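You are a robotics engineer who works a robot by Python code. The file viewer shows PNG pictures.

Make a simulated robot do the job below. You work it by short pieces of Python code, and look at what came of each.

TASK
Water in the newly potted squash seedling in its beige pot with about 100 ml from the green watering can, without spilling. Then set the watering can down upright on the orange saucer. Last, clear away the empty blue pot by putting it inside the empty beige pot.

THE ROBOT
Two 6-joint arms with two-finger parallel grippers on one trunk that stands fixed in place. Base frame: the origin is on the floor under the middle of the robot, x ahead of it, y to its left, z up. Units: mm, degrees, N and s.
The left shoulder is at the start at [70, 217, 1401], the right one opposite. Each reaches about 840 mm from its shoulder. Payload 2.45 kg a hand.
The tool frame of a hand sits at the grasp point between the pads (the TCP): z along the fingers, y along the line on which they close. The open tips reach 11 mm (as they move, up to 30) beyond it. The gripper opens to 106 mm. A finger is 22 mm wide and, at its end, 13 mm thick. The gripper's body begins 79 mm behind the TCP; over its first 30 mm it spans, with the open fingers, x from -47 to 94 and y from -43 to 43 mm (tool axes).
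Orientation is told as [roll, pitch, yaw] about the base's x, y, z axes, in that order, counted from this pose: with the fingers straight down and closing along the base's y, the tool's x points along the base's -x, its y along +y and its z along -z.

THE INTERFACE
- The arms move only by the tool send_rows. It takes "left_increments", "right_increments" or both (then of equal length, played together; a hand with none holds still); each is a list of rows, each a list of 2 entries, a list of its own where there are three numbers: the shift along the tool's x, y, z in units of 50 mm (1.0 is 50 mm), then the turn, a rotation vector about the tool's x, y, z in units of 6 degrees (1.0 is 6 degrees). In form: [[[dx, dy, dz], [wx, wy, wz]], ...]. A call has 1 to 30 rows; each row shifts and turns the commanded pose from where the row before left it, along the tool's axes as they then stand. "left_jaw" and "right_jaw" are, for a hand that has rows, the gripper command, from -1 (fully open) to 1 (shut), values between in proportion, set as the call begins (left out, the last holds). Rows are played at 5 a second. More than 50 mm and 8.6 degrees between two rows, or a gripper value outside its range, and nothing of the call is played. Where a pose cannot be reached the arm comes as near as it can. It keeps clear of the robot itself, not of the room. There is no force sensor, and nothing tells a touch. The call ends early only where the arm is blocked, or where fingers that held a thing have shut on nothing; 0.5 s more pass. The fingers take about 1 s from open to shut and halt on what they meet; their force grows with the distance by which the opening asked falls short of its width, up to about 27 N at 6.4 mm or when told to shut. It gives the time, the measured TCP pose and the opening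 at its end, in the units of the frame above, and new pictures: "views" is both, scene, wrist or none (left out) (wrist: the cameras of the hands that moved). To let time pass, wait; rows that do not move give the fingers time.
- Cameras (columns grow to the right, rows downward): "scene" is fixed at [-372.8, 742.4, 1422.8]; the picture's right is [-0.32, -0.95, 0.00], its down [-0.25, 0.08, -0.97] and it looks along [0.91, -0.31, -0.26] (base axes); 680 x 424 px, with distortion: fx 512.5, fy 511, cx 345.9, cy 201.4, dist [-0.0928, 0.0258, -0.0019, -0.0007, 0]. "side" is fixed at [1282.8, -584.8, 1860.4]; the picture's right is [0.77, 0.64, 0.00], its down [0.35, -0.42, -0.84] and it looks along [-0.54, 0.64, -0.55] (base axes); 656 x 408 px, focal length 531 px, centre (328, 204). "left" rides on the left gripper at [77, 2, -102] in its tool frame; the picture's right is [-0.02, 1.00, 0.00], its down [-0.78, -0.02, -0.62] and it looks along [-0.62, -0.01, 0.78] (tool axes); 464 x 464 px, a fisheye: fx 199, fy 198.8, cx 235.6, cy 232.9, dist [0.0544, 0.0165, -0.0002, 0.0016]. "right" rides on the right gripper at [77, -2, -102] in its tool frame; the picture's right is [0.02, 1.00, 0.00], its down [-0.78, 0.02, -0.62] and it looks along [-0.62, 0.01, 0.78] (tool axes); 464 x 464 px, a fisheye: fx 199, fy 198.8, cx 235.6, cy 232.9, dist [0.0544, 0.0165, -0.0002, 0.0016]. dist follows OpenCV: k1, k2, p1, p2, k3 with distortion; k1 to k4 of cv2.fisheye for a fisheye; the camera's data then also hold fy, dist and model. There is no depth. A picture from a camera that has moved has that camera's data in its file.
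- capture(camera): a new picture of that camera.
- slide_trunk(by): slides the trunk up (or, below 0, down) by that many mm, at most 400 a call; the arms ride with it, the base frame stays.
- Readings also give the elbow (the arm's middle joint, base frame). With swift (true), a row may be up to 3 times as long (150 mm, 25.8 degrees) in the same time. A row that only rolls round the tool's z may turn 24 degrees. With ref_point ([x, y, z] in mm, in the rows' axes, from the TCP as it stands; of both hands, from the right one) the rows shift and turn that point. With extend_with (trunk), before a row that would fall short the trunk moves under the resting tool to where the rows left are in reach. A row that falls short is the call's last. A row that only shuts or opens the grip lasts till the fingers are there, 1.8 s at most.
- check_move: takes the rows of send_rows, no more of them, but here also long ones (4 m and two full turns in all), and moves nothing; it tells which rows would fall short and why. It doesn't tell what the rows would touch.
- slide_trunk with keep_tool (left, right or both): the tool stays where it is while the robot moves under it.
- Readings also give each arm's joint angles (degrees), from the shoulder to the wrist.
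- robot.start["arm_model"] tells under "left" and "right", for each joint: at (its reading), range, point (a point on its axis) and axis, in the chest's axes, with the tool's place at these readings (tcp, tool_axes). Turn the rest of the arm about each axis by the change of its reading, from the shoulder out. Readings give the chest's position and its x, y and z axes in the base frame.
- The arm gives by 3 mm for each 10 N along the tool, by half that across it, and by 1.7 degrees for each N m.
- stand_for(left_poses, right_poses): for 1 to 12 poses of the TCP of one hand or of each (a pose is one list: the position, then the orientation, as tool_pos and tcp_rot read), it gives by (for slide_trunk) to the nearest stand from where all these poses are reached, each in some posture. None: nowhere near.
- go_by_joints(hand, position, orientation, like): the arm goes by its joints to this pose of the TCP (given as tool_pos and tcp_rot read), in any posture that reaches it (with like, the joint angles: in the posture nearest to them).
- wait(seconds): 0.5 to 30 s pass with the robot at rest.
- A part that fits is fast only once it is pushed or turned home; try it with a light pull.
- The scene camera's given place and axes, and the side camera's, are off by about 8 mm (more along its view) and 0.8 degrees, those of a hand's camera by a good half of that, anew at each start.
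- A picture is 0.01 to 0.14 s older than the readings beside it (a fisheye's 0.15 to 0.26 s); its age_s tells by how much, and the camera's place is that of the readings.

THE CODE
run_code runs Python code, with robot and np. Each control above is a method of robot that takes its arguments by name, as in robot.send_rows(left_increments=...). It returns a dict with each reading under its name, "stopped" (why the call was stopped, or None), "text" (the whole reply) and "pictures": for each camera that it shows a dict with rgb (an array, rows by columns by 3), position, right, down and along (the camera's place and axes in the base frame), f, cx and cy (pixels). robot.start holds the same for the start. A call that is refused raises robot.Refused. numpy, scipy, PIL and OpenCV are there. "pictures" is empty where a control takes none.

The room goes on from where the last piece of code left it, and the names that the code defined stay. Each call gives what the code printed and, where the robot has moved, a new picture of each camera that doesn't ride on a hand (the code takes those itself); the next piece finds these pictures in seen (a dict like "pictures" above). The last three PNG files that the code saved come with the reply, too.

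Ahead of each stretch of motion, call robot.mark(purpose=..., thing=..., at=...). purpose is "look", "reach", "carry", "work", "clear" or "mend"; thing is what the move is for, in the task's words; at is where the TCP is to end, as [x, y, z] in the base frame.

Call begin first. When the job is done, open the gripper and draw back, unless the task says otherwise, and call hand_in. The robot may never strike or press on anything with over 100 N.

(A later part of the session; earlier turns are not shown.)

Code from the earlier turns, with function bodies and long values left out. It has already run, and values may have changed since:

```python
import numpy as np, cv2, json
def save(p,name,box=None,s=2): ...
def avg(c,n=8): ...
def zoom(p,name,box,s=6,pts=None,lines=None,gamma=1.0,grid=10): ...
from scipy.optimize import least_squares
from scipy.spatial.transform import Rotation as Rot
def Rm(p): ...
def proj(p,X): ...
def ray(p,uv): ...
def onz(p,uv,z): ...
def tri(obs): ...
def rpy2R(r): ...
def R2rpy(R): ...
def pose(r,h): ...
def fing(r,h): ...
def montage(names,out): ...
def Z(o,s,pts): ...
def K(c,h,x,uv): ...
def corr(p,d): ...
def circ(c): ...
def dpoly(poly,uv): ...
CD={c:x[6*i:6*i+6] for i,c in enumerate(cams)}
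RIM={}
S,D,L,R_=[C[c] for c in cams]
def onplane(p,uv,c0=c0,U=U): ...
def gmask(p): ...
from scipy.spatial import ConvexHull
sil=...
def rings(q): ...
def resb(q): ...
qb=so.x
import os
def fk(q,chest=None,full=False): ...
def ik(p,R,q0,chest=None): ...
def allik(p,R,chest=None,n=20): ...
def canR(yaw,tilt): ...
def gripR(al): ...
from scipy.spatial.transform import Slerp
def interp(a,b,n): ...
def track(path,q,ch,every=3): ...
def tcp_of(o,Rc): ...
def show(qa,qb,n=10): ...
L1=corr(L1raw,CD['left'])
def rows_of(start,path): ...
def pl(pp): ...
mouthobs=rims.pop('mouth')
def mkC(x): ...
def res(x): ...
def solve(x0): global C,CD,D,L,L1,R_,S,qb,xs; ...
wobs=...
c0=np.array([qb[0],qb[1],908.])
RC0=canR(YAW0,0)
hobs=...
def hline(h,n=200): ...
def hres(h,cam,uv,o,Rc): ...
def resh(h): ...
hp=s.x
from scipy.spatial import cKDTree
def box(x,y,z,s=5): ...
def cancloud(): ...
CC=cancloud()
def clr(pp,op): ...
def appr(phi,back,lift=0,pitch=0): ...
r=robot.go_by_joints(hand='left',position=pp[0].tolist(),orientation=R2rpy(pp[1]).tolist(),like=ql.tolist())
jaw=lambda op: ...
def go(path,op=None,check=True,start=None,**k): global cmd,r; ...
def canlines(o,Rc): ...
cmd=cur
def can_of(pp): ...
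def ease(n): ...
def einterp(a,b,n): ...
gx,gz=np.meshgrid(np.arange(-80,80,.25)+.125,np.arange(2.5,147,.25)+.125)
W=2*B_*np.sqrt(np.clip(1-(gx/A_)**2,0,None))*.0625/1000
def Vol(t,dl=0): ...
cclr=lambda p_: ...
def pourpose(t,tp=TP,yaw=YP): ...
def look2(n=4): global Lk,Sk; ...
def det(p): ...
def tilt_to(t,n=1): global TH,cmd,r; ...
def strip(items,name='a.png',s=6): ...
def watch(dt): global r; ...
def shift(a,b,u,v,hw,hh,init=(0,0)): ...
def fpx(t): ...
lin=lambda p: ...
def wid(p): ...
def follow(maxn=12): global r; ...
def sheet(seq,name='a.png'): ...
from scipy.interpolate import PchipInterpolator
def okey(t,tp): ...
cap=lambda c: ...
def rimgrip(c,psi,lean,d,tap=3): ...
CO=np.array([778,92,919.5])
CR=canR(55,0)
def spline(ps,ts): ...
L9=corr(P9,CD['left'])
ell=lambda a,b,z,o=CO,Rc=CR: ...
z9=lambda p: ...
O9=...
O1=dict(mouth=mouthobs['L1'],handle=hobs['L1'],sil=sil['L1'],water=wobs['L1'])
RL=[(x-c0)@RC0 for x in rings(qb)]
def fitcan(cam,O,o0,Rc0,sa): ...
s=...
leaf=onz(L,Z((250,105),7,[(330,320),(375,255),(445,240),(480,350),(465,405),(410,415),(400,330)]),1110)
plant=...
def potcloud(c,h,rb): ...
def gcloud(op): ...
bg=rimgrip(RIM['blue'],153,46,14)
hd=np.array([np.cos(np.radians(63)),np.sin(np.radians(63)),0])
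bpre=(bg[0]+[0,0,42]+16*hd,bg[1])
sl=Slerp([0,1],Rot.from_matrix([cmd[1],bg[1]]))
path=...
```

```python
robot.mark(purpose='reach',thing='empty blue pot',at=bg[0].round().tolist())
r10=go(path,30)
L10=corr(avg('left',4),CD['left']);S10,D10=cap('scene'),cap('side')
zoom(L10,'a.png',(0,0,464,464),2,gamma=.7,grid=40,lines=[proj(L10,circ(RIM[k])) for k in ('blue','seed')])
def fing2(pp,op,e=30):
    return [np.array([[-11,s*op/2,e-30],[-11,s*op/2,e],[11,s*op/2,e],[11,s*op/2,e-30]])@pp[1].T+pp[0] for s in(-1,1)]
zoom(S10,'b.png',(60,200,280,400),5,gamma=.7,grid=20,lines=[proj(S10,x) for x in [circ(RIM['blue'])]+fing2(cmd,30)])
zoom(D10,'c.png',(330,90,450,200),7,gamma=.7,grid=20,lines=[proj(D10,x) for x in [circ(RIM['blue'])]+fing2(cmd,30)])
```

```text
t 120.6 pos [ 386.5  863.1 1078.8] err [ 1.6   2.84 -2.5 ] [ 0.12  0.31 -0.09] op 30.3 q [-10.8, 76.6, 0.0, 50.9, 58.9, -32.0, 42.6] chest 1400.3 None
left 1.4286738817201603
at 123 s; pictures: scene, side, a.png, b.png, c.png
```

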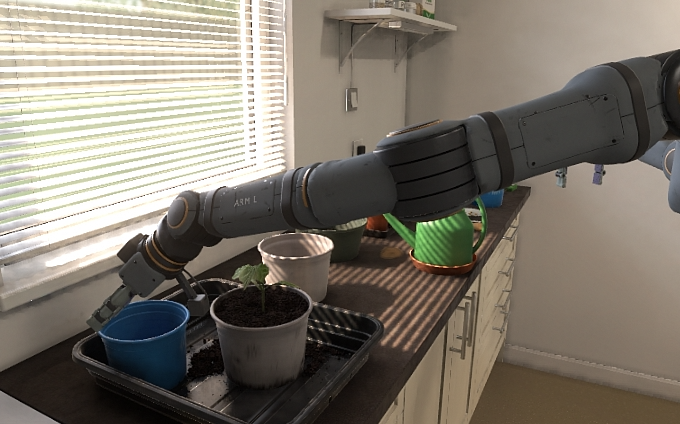

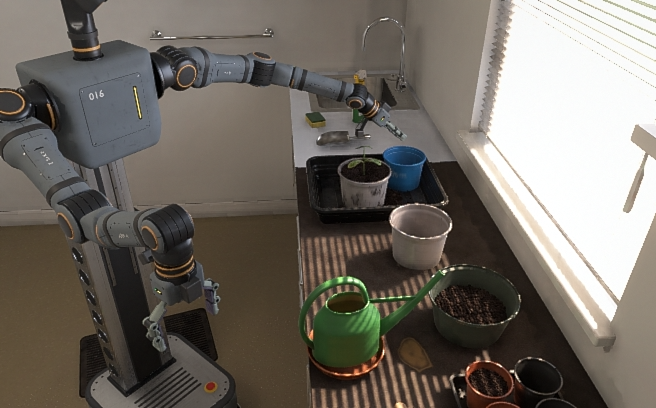

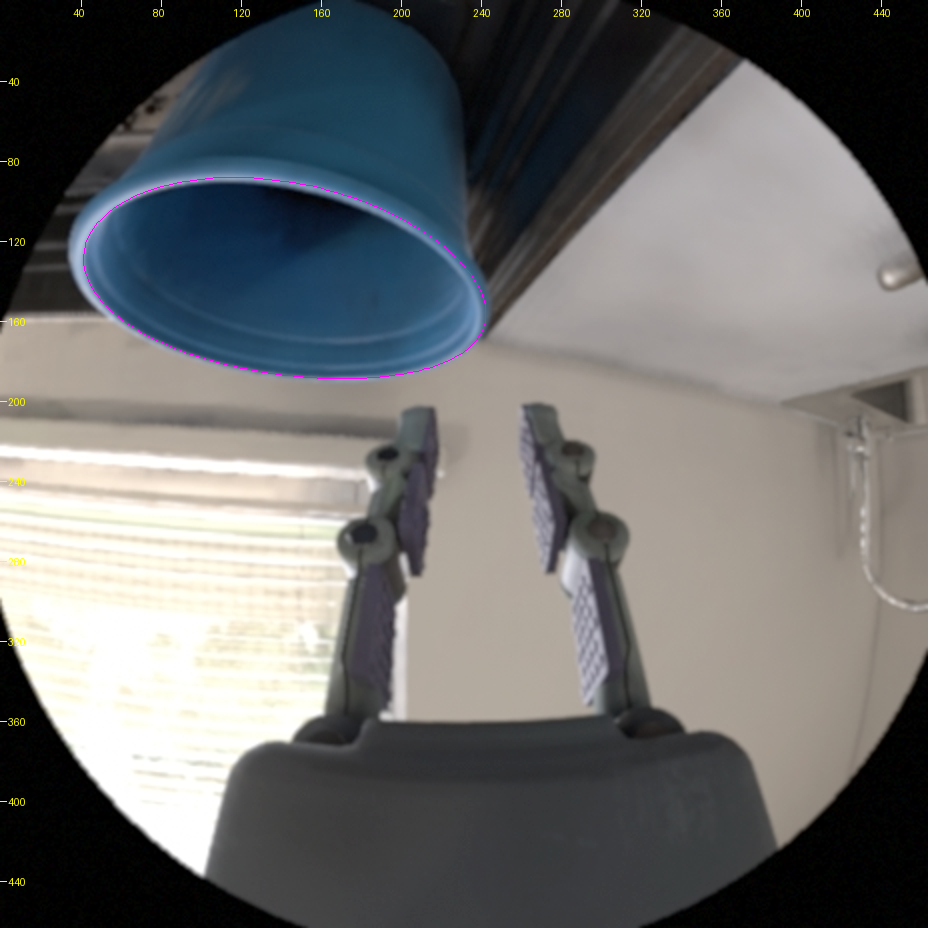

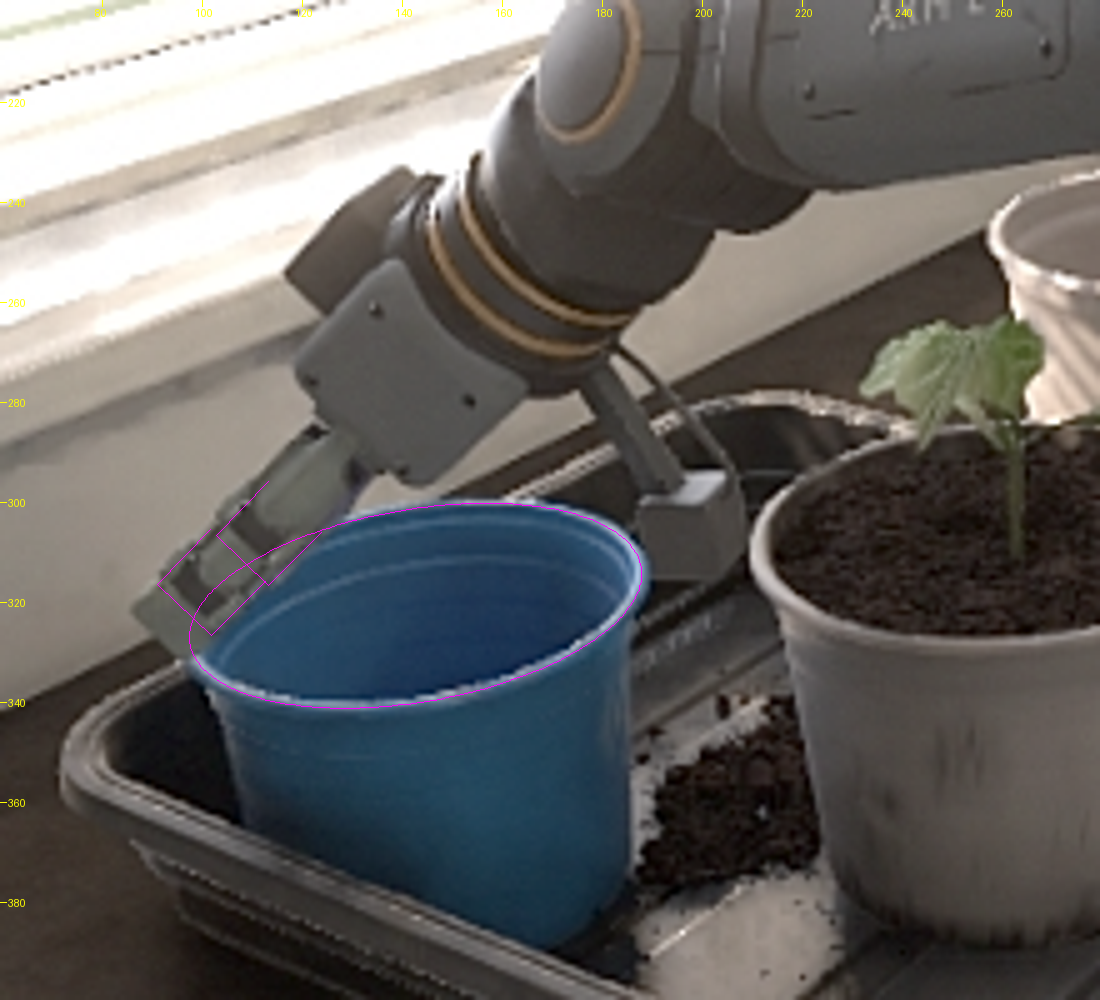

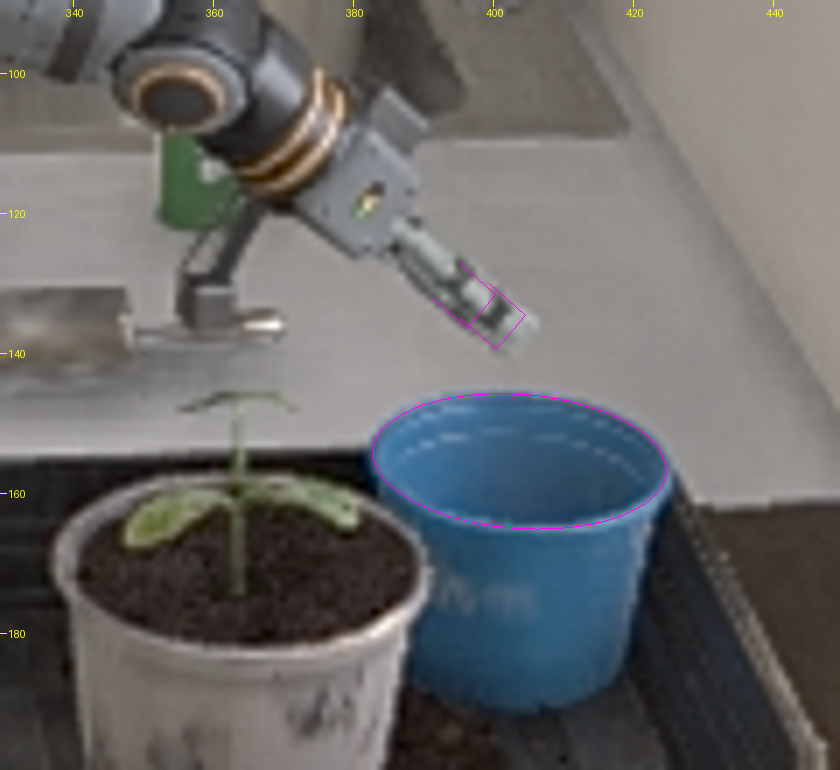

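```python
cmd=(cmd[0]+[1.5,2.8,-2.3],cmd[1])
tg=(bg[0]+[0,0,-1],bg[1])
robot.mark(purpose='reach',thing='empty blue pot',at=tg[0].round().tolist())
go(einterp(cmd,tg,5))
r11=go([cmd],0,check=False)
L11=corr(avg('left',3),CD['left']);S11,D11=cap('scene'),cap('side')
zoom(L11,'a.png',(0,0,464,380),2,gamma=.7,grid=40,lines=[proj(L11,circ(RIM[k])) for k in ('blue',)])
zoom(S11,'b.png',(60,240,240,400),6,gamma=.7,grid=20,lines=[proj(S11,x) for x in [circ(RIM['blue'])]+fing2(cmd,4)])
zoom(D11,'c.png',(350,110,450,200),7,gamma=.7,grid=20,lines=[proj(D11,x) for x in [circ(RIM['blue']),circ(np.r_[RIM['blue'][:2],912,57])]+fing2(cmd,4)])
```

```text
t 126.1 pos [ 377.5  842.1 1038.2] err [-0.14 -3.9  -0.1 ] [ 0.22  0.31 -0.09] op 30.3 q [-17.8, 75.2, 0.0, 55.3, 52.0, -28.3, 54.1] chest 1400.3 None
t 127.1 pos [ 376.7  841.6 1039.8] err [-0.94 -4.4   1.5 ] [0.16 0.42 0.04] op 9.0 q [-18.0, 75.5, 0.0, 55.5, 52.3, -28.5, 54.1] chest 1400.3 None
left 1.436421301159229
at 129 s; pictures: scene, side, a.png, b.png, c.png
```

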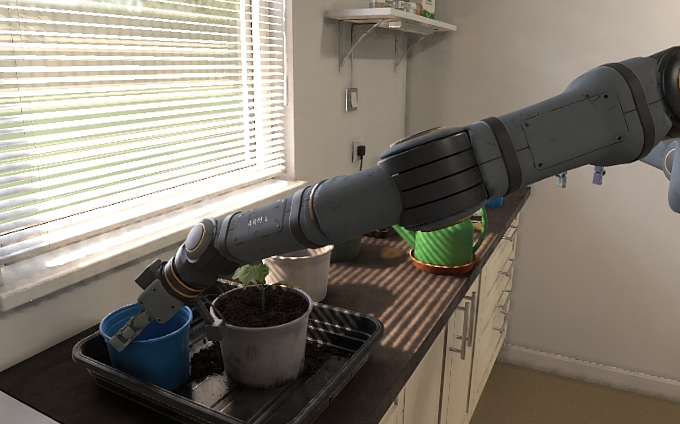

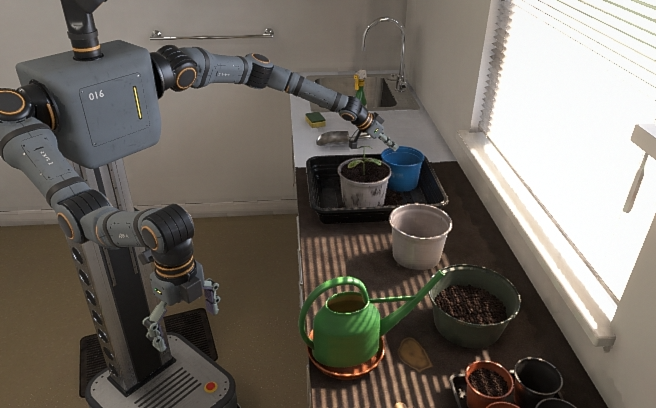

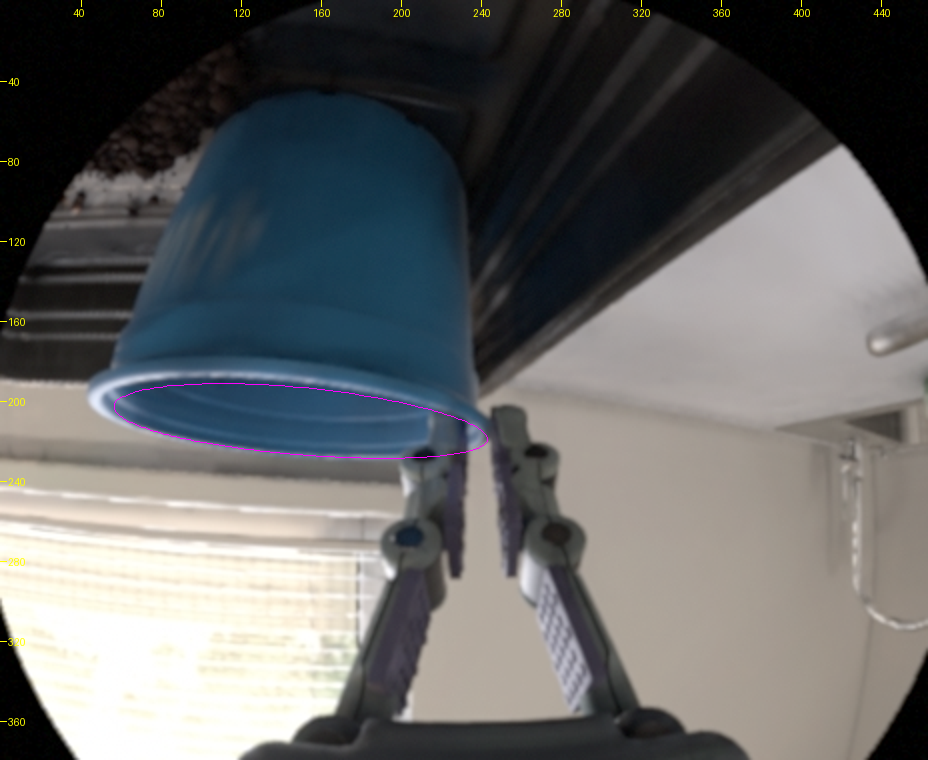

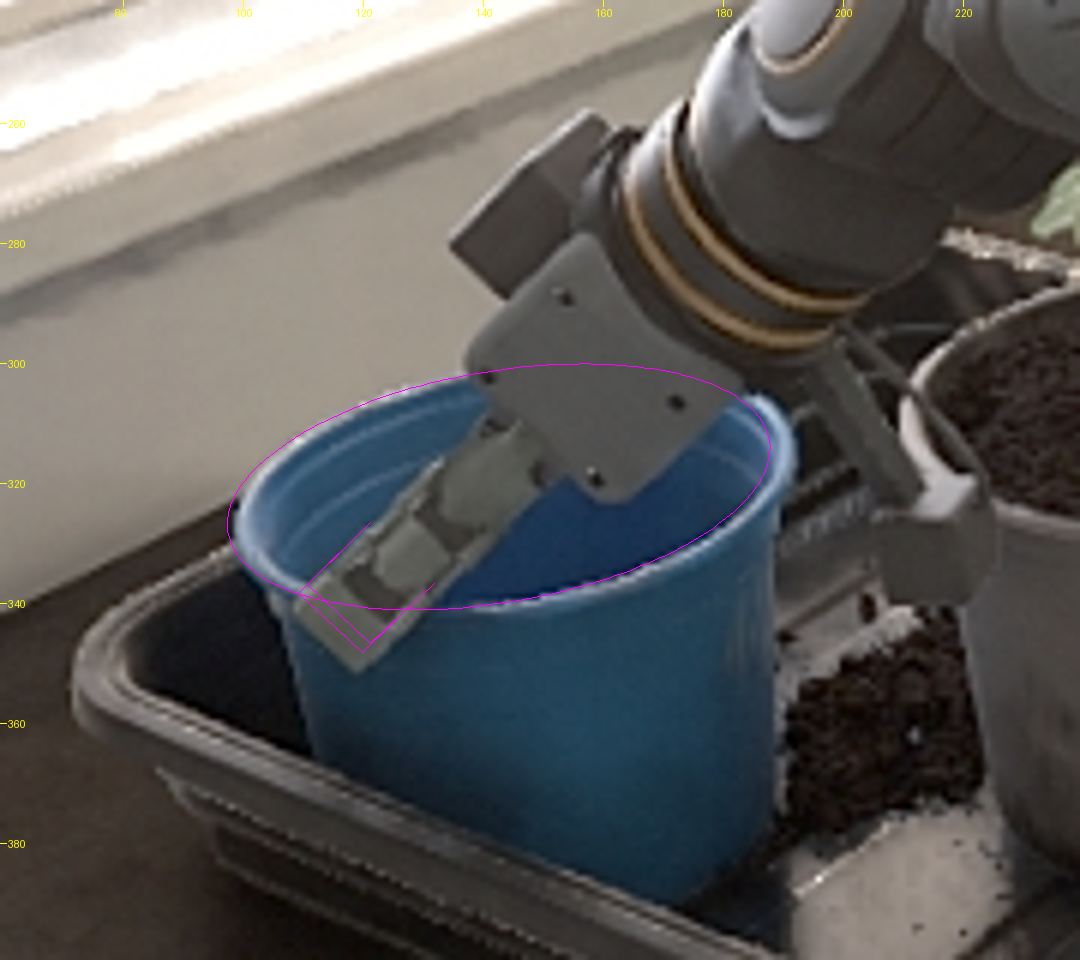

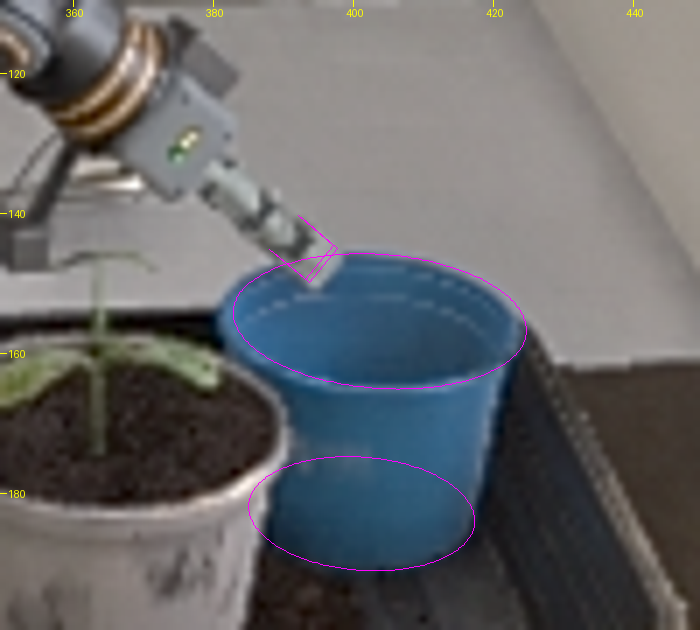

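```python
p11,R11=pose(r11,'left');cmd=(np.array([377.1,842,1039.]),cmd[1])
BG=cmd[1].T@(np.array([446,822,1022.])-cmd[0]);BR=cmd[1].T.copy()
def tcp_b(c,Rb): R=Rb@BR.T;return (np.array(c,float)-R@BG,R)
tr=onz(L,Z((130,0),4,[(350,560),(670,880),(700,875),(870,755),(960,660),(900,490),(690,225)]),980);print(tr.round())
tray=np.vstack([np.linspace(tr[i],tr[(i+1)%len(tr)],80) for i in range(len(tr))])
tree=cKDTree(np.vstack([plant,potcloud(RIM['seed'],125,68),potcloud(RIM['empty'],125,68),tray]))
BC=potcloud([0,0,0,73],112,57)
keys=np.array([[446,822,1022,0],[456,834,1062,0],[482,832,1115,0],[525,818,1156,-2],[625,700,1168,-14],[700,530,1166,-27],[708.5,510.5,1160,-28]],float);kt=np.array([0,4,7,10,16,22,25])
f=PchipInterpolator(np.r_[-1,kt,26],np.vstack([keys[0],keys,keys[-1]]));ks=f(np.arange(1,26))
path=[tcp_b(k[:3],canR(k[3],0)) for k in ks]
print([round(clr(p_,9)) for p_ in path]);print([round(tree.query(BC+k[:3])[0].min()) for k in ks])
track(path+[tcp_b([708.5,510.5,1048],canR(-28,0))],r['left_joint angles'],r,2)
print(robot.check_move(left_increments=rows_of(cmd,path))['text'])
```

```text
[[398. 431. 980.]
 [681. 697. 980.]
 [676. 725. 980.]
 [552. 862. 980.]
 [459. 926. 980.]
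 [330. 834. 980.]
 [169. 657. 980.]]
[27, 30, 35, 41, 35, 30, 34, 43, 51, 53, 52, 50, 50, 49, 52, 57, 65, 76, 95, 117, 121, 119, 117, 114, 112]
[9, 8, 9, 12, 15, 15, 26, 42, 57, 66, 70, 69, 67, 67, 70, 68, 40, 23, 22, 22, 22, 23, 27, 31, 33]
0 [ 378.  844. 1043.] [-13.  73.   0.  53.  51. -30.  50.] 0.0 elb [  79.  501. 1309.] wr [ 300.  708. 1193.]
2 [ 383.  852. 1065.] [-11.  75.   0.  52.  54. -32.  47.] 0.0 elb [  84.  504. 1319.] wr [ 305.  717. 1216.]
4 [ 393.  854. 1095.] [-12.  79.   0.  54.  58. -34.  47.] 0.0 elb [  86.  509. 1338.] wr [ 315.  718. 1246.]
6 [ 413.  852. 1132.] [ -6.  80.   0.  55.  56. -40.  44.] 0.0 elb [  94.  510. 1344.] wr [ 335.  716. 1283.]
8 [ 441.  846. 1164.] [ 10.  75.   0.  54.  48. -48.  37.] 0.0 elb [ 113.  504. 1328.] wr [ 361.  712. 1315.]
10 [ 473.  831. 1177.] [ 23.  68.   0.  52.  40. -53.  31.] 0.0 elb [ 139.  494. 1311.] wr [ 388.  701. 1327.]
12 [ 510.  800. 1182.] [ 28.  64.   0.  55.  36. -56.  30.] 0.0 elb [ 155.  485. 1300.] wr [ 416.  675. 1332.]
14 [ 546.  758. 1185.] [ 30.  60.   0.  59.  33. -59.  29.] 0.0 elb [ 168.  476. 1287.] wr [ 443.  641. 1335.]
16 [ 579.  711. 1185.] [ 31.  56.   0.  64.  30. -62.  28.] 0.0 elb [ 181.  464. 1273.] wr [ 467.  603. 1336.]
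18 [ 613.  649. 1184.] [ 32.  50.   0.  70.  26. -65.  28.] 0.0 elb [ 196.  446. 1255.] wr [ 491.  552. 1335.]
20 [ 640.  594. 1184.] [ 34.  44.   0.  74.  21. -68.  26.] 0.0 elb [ 213.  424. 1239.] wr [ 511.  507. 1334.]
22 [ 652.  570. 1181.] [ 35.  41.   0.  75.  19. -69.  26.] 0.0 elb [ 222.  411. 1232.] wr [ 521.  486. 1332.]
24 [ 657.  561. 1177.] [ 35.  39.   0.  75.  18. -69.  26.] 0.0 elb [ 225.  405. 1228.] wr [ 525.  477. 1328.]
25 [ 657.  561. 1065.] [ 29.  34.   0.  65.  14. -54.  26.] 0.0 elb [ 215.  384. 1200.] wr [ 525.  477. 1216.]
every row is in reach
at 133 s; pictures: scene, side
```

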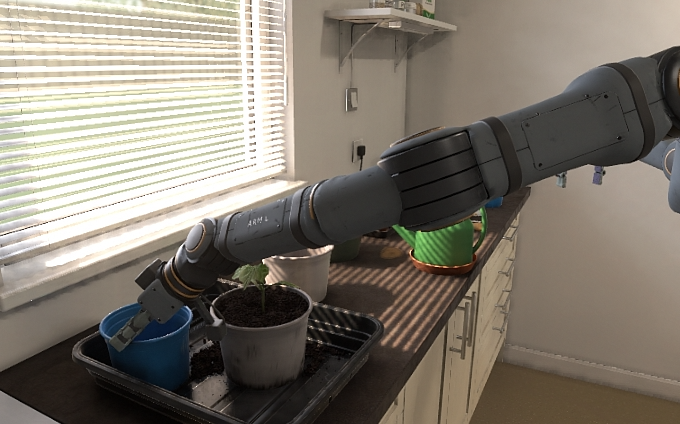

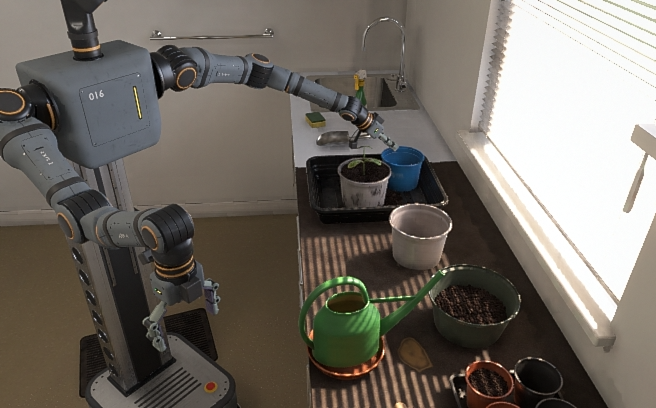

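```python
keys=np.array([[446,822,1022,0],[461,832,1062,0],[491,831,1115,0],[533,816,1157,-2],[628,700,1172,-14],[700,530,1168,-27],[708.5,510.5,1158,-28]],float)
f=PchipInterpolator(np.r_[-1,kt,26],np.vstack([keys[0],keys,keys[-1]]));ks=f(np.arange(1,26))
path=[tcp_b(k[:3],canR(k[3],0)) for k in ks]
print([round(clr(p_,9)) for p_ in path]);assert min(clr(p_,9) for p_ in path)>20
robot.mark(purpose='carry',thing='empty blue pot into the empty beige pot',at=[657,561,1065])
r12=go(path)
L12=corr(avg('left',3),CD['left']);S12,D12=cap('scene'),cap('side')
ln=[circ(RIM['empty']),circ([708.5,510.5,1158,71.5]),circ([708.5,510.5,1048,57])]
zoom(L12,'a.png',(0,0,320,260),4,gamma=.7,grid=20,lines=[proj(L12,x) for x in ln])
zoom(S12,'b.png',(230,140,380,310),6,gamma=.7,grid=10,lines=[proj(S12,x) for x in ln])
zoom(D12,'c.png',(365,140,475,280),7,gamma=.7,grid=10,lines=[proj(D12,x) for x in ln])
```

```text
[27, 28, 32, 35, 29, 25, 32, 42, 50, 53, 52, 53, 53, 53, 57, 62, 69, 80, 97, 118, 123, 121, 118, 113, 110]
t 139.2 pos [ 656.2  562.4 1175.6] err [-0.85  1.89  0.6 ] [-0.21  0.42 -0.03] op 9.0 q [33.7, 40.1, 0.0, 76.2, 18.2, -70.0, 26.4] chest 1401.0 None
left 2.65383974891155
at 141 s; pictures: scene, side, a.png, b.png, c.png
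```

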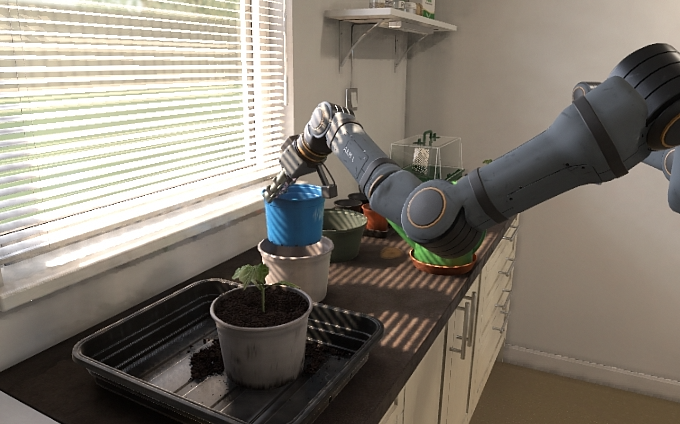

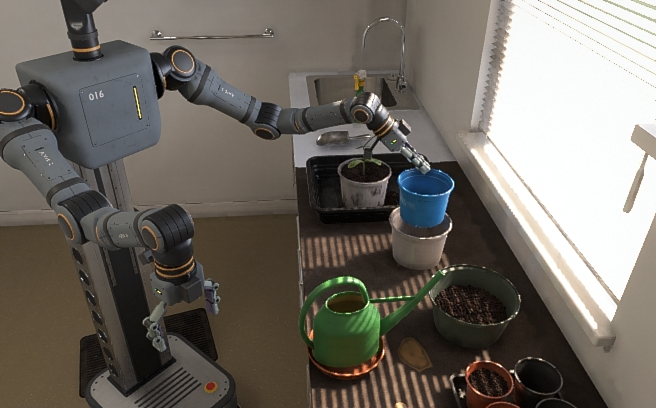

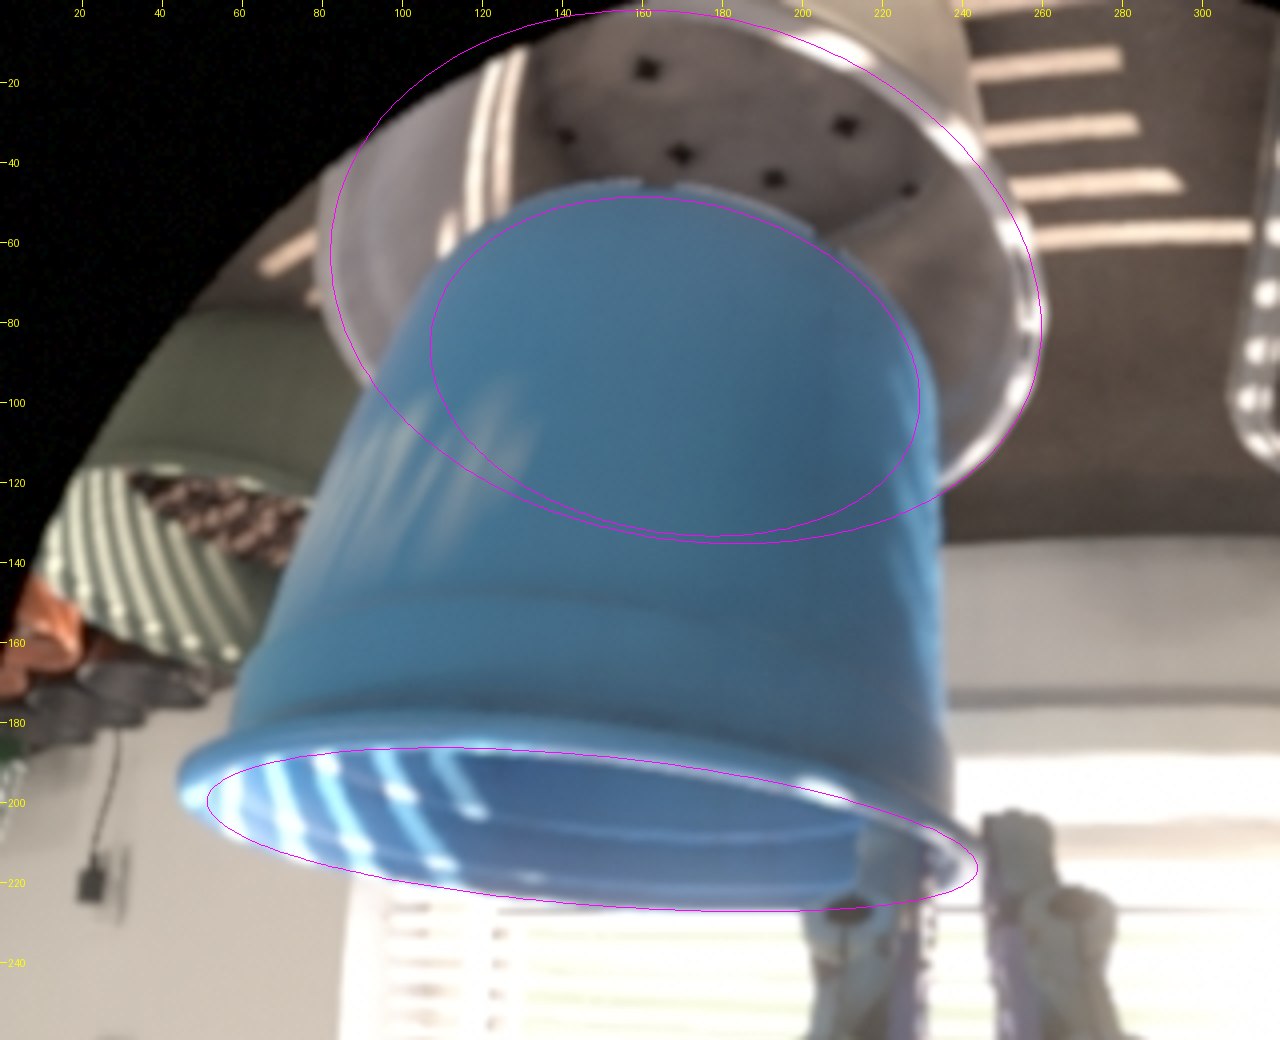

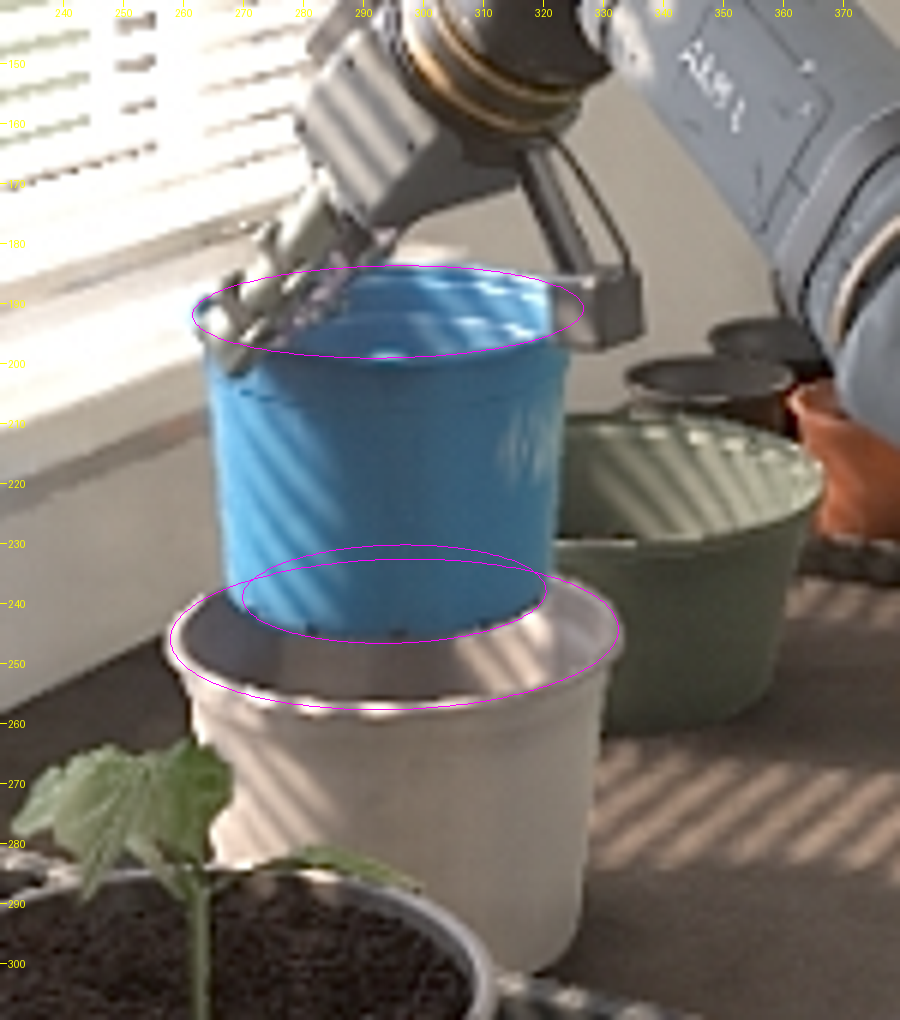

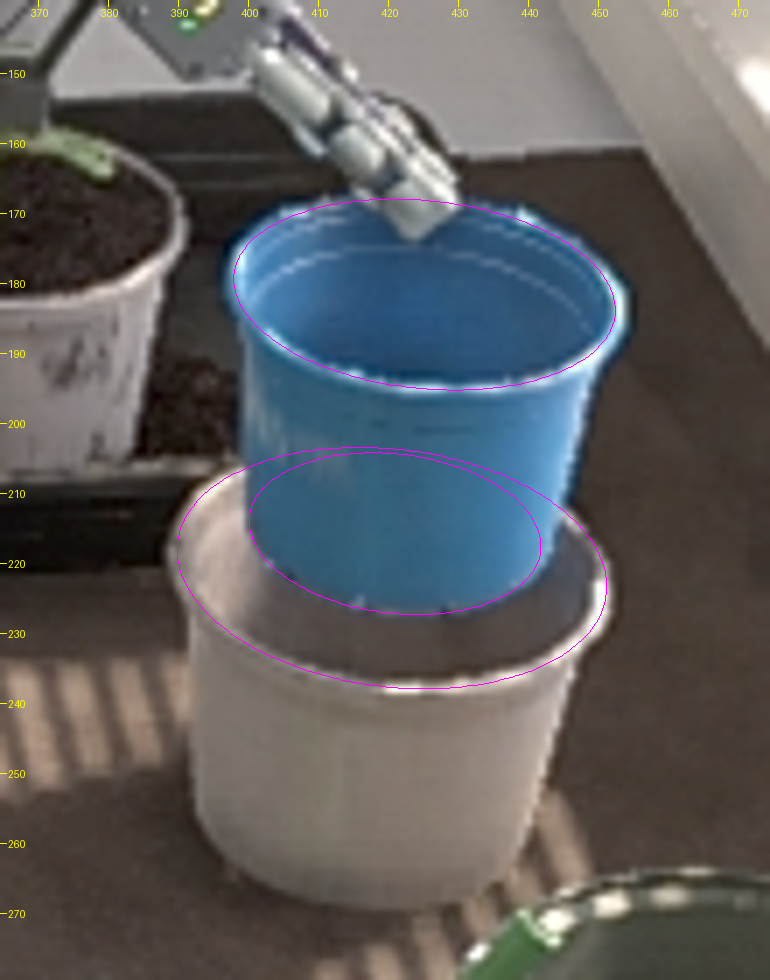

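```python
tg=tcp_b([708.8,509.2,1050],canR(-28,0))
robot.mark(purpose='carry',thing='empty blue pot into the empty beige pot',at=tg[0].round().tolist())
r13=go(einterp(cmd,tg,9))
L13=cap('left');S13=cap('scene')
zoom(L13,'a.png',(0,60,320,280),4,gamma=.7,grid=20,lines=[proj(L13,circ(RIM['empty']))])
zoom(S13,'b.png',(240,190,360,310),7,gamma=.7,grid=10,lines=[proj(S13,circ(RIM['empty']))])
```

```text
t 144.4 pos [ 656.2  559.1 1067.7] err [-1.15 -0.11  0.7 ] [-0.28  0.31 -0.09] op 9.0 q [27.7, 35.1, 0.0, 67.4, 14.1, -55.5, 27.7] chest 1401.0 None
at 145 s; pictures: scene, side, a.png, b.png
```

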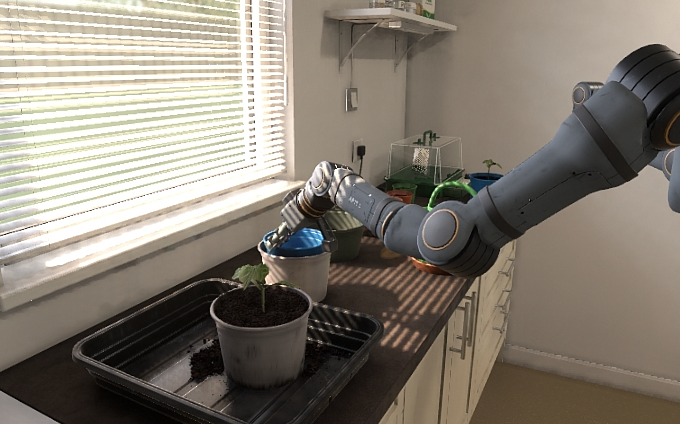

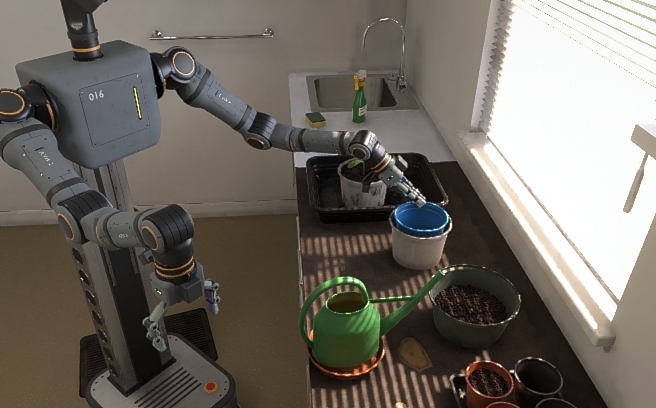

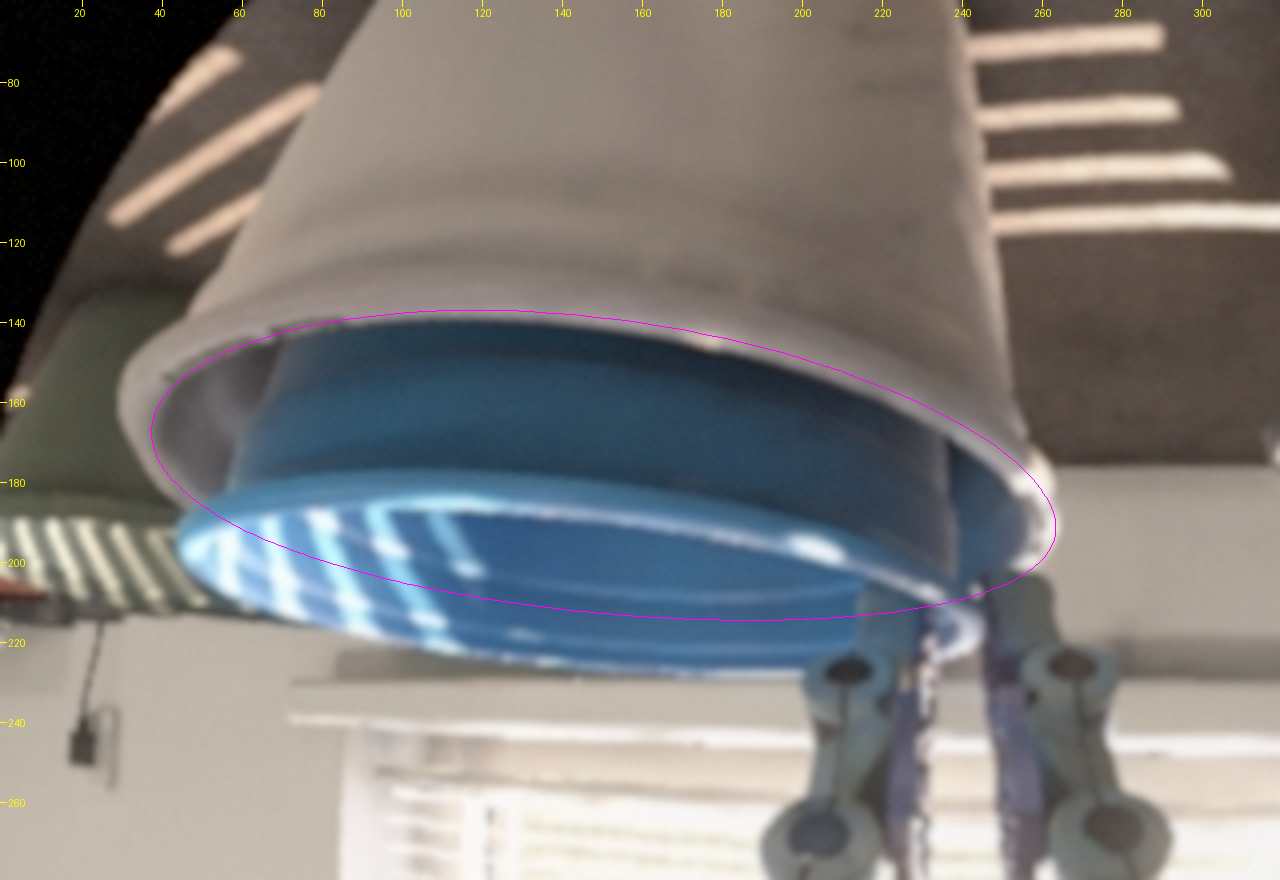

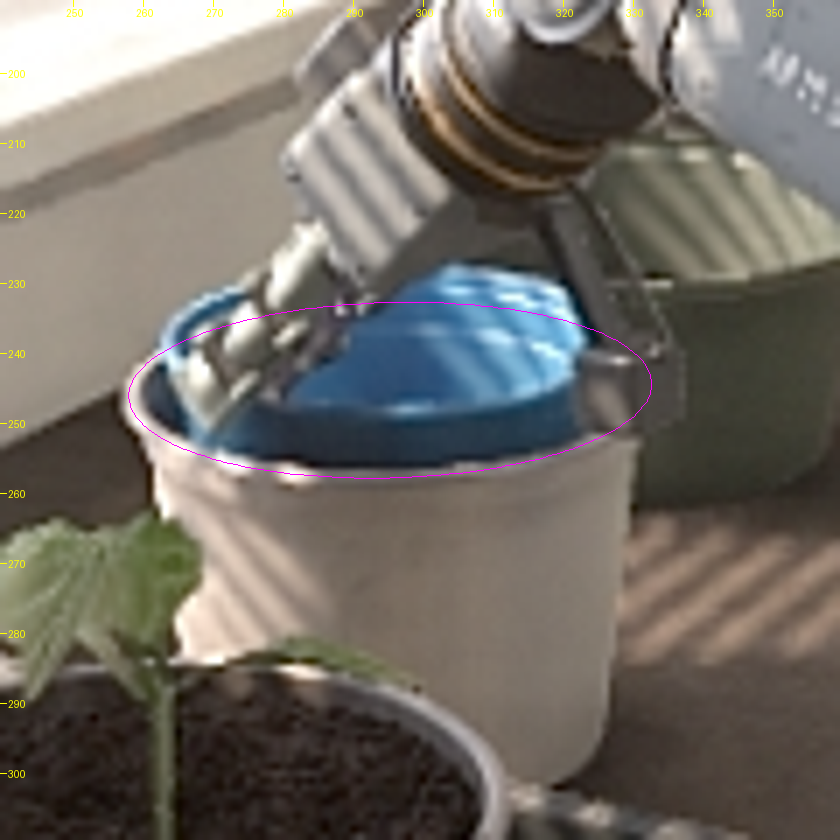

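```python
end=(np.array([600,470,1230.]),cmd[1])
path=spline([cmd,(cmd[0]+[-14,-10,45],cmd[1]),end],[0,4,11])
assert 'every row' in robot.check_move(left_increments=rows_of(cmd,path))['text']
robot.mark(purpose='clear',thing='empty blue pot',at=end[0].tolist())
go([cmd],26,check=False,views='wrist');Lr=r['pictures']['left']
go(path,106,check=False)
L14=corr(avg('left',3),CD['left']);S14,D14=cap('scene'),cap('side')
zoom(Lr,'t1.png',(0,0,464,380),2,gamma=.7,grid=40);zoom(L14,'t2.png',(0,0,464,380),2,gamma=.7,grid=40,lines=[proj(L14,circ(RIM[k])) for k in('empty','seed','bowl')]);montage(['t1.png','t2.png'],'a.png')
zoom(D,'t1.png',(290,130,560,400),3,gamma=.7,grid=40);zoom(D14,'t2.png',(290,130,560,400),3,gamma=.7,grid=40);montage(['t1.png','t2.png'],'b.png');os.remove('t1.png');os.remove('t2.png')
zoom(S14,'c.png',(60,160,520,424),3,gamma=.7,grid=40)
```

```text
t 150.7 pos [ 657.4  560.4 1068. ] err [0.05 1.19 1.  ] [-0.01  0.22 -0.01] op 25.5 q [28.0, 35.0, 0.0, 66.8, 14.3, -55.2, 27.3] chest 1401.0 None
t 153.8 pos [ 600.9  472.  1231.6] err [0.9 2.  1.6] [-0.38  0.31 -0.09] op 106.2 q [25.3, 43.1, 0.0, 103.9, 19.0, -88.4, 38.7] chest 1401.0 None
left 1.5806104999449124
at 156 s; pictures: scene, side, a.png, b.png, c.png
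```

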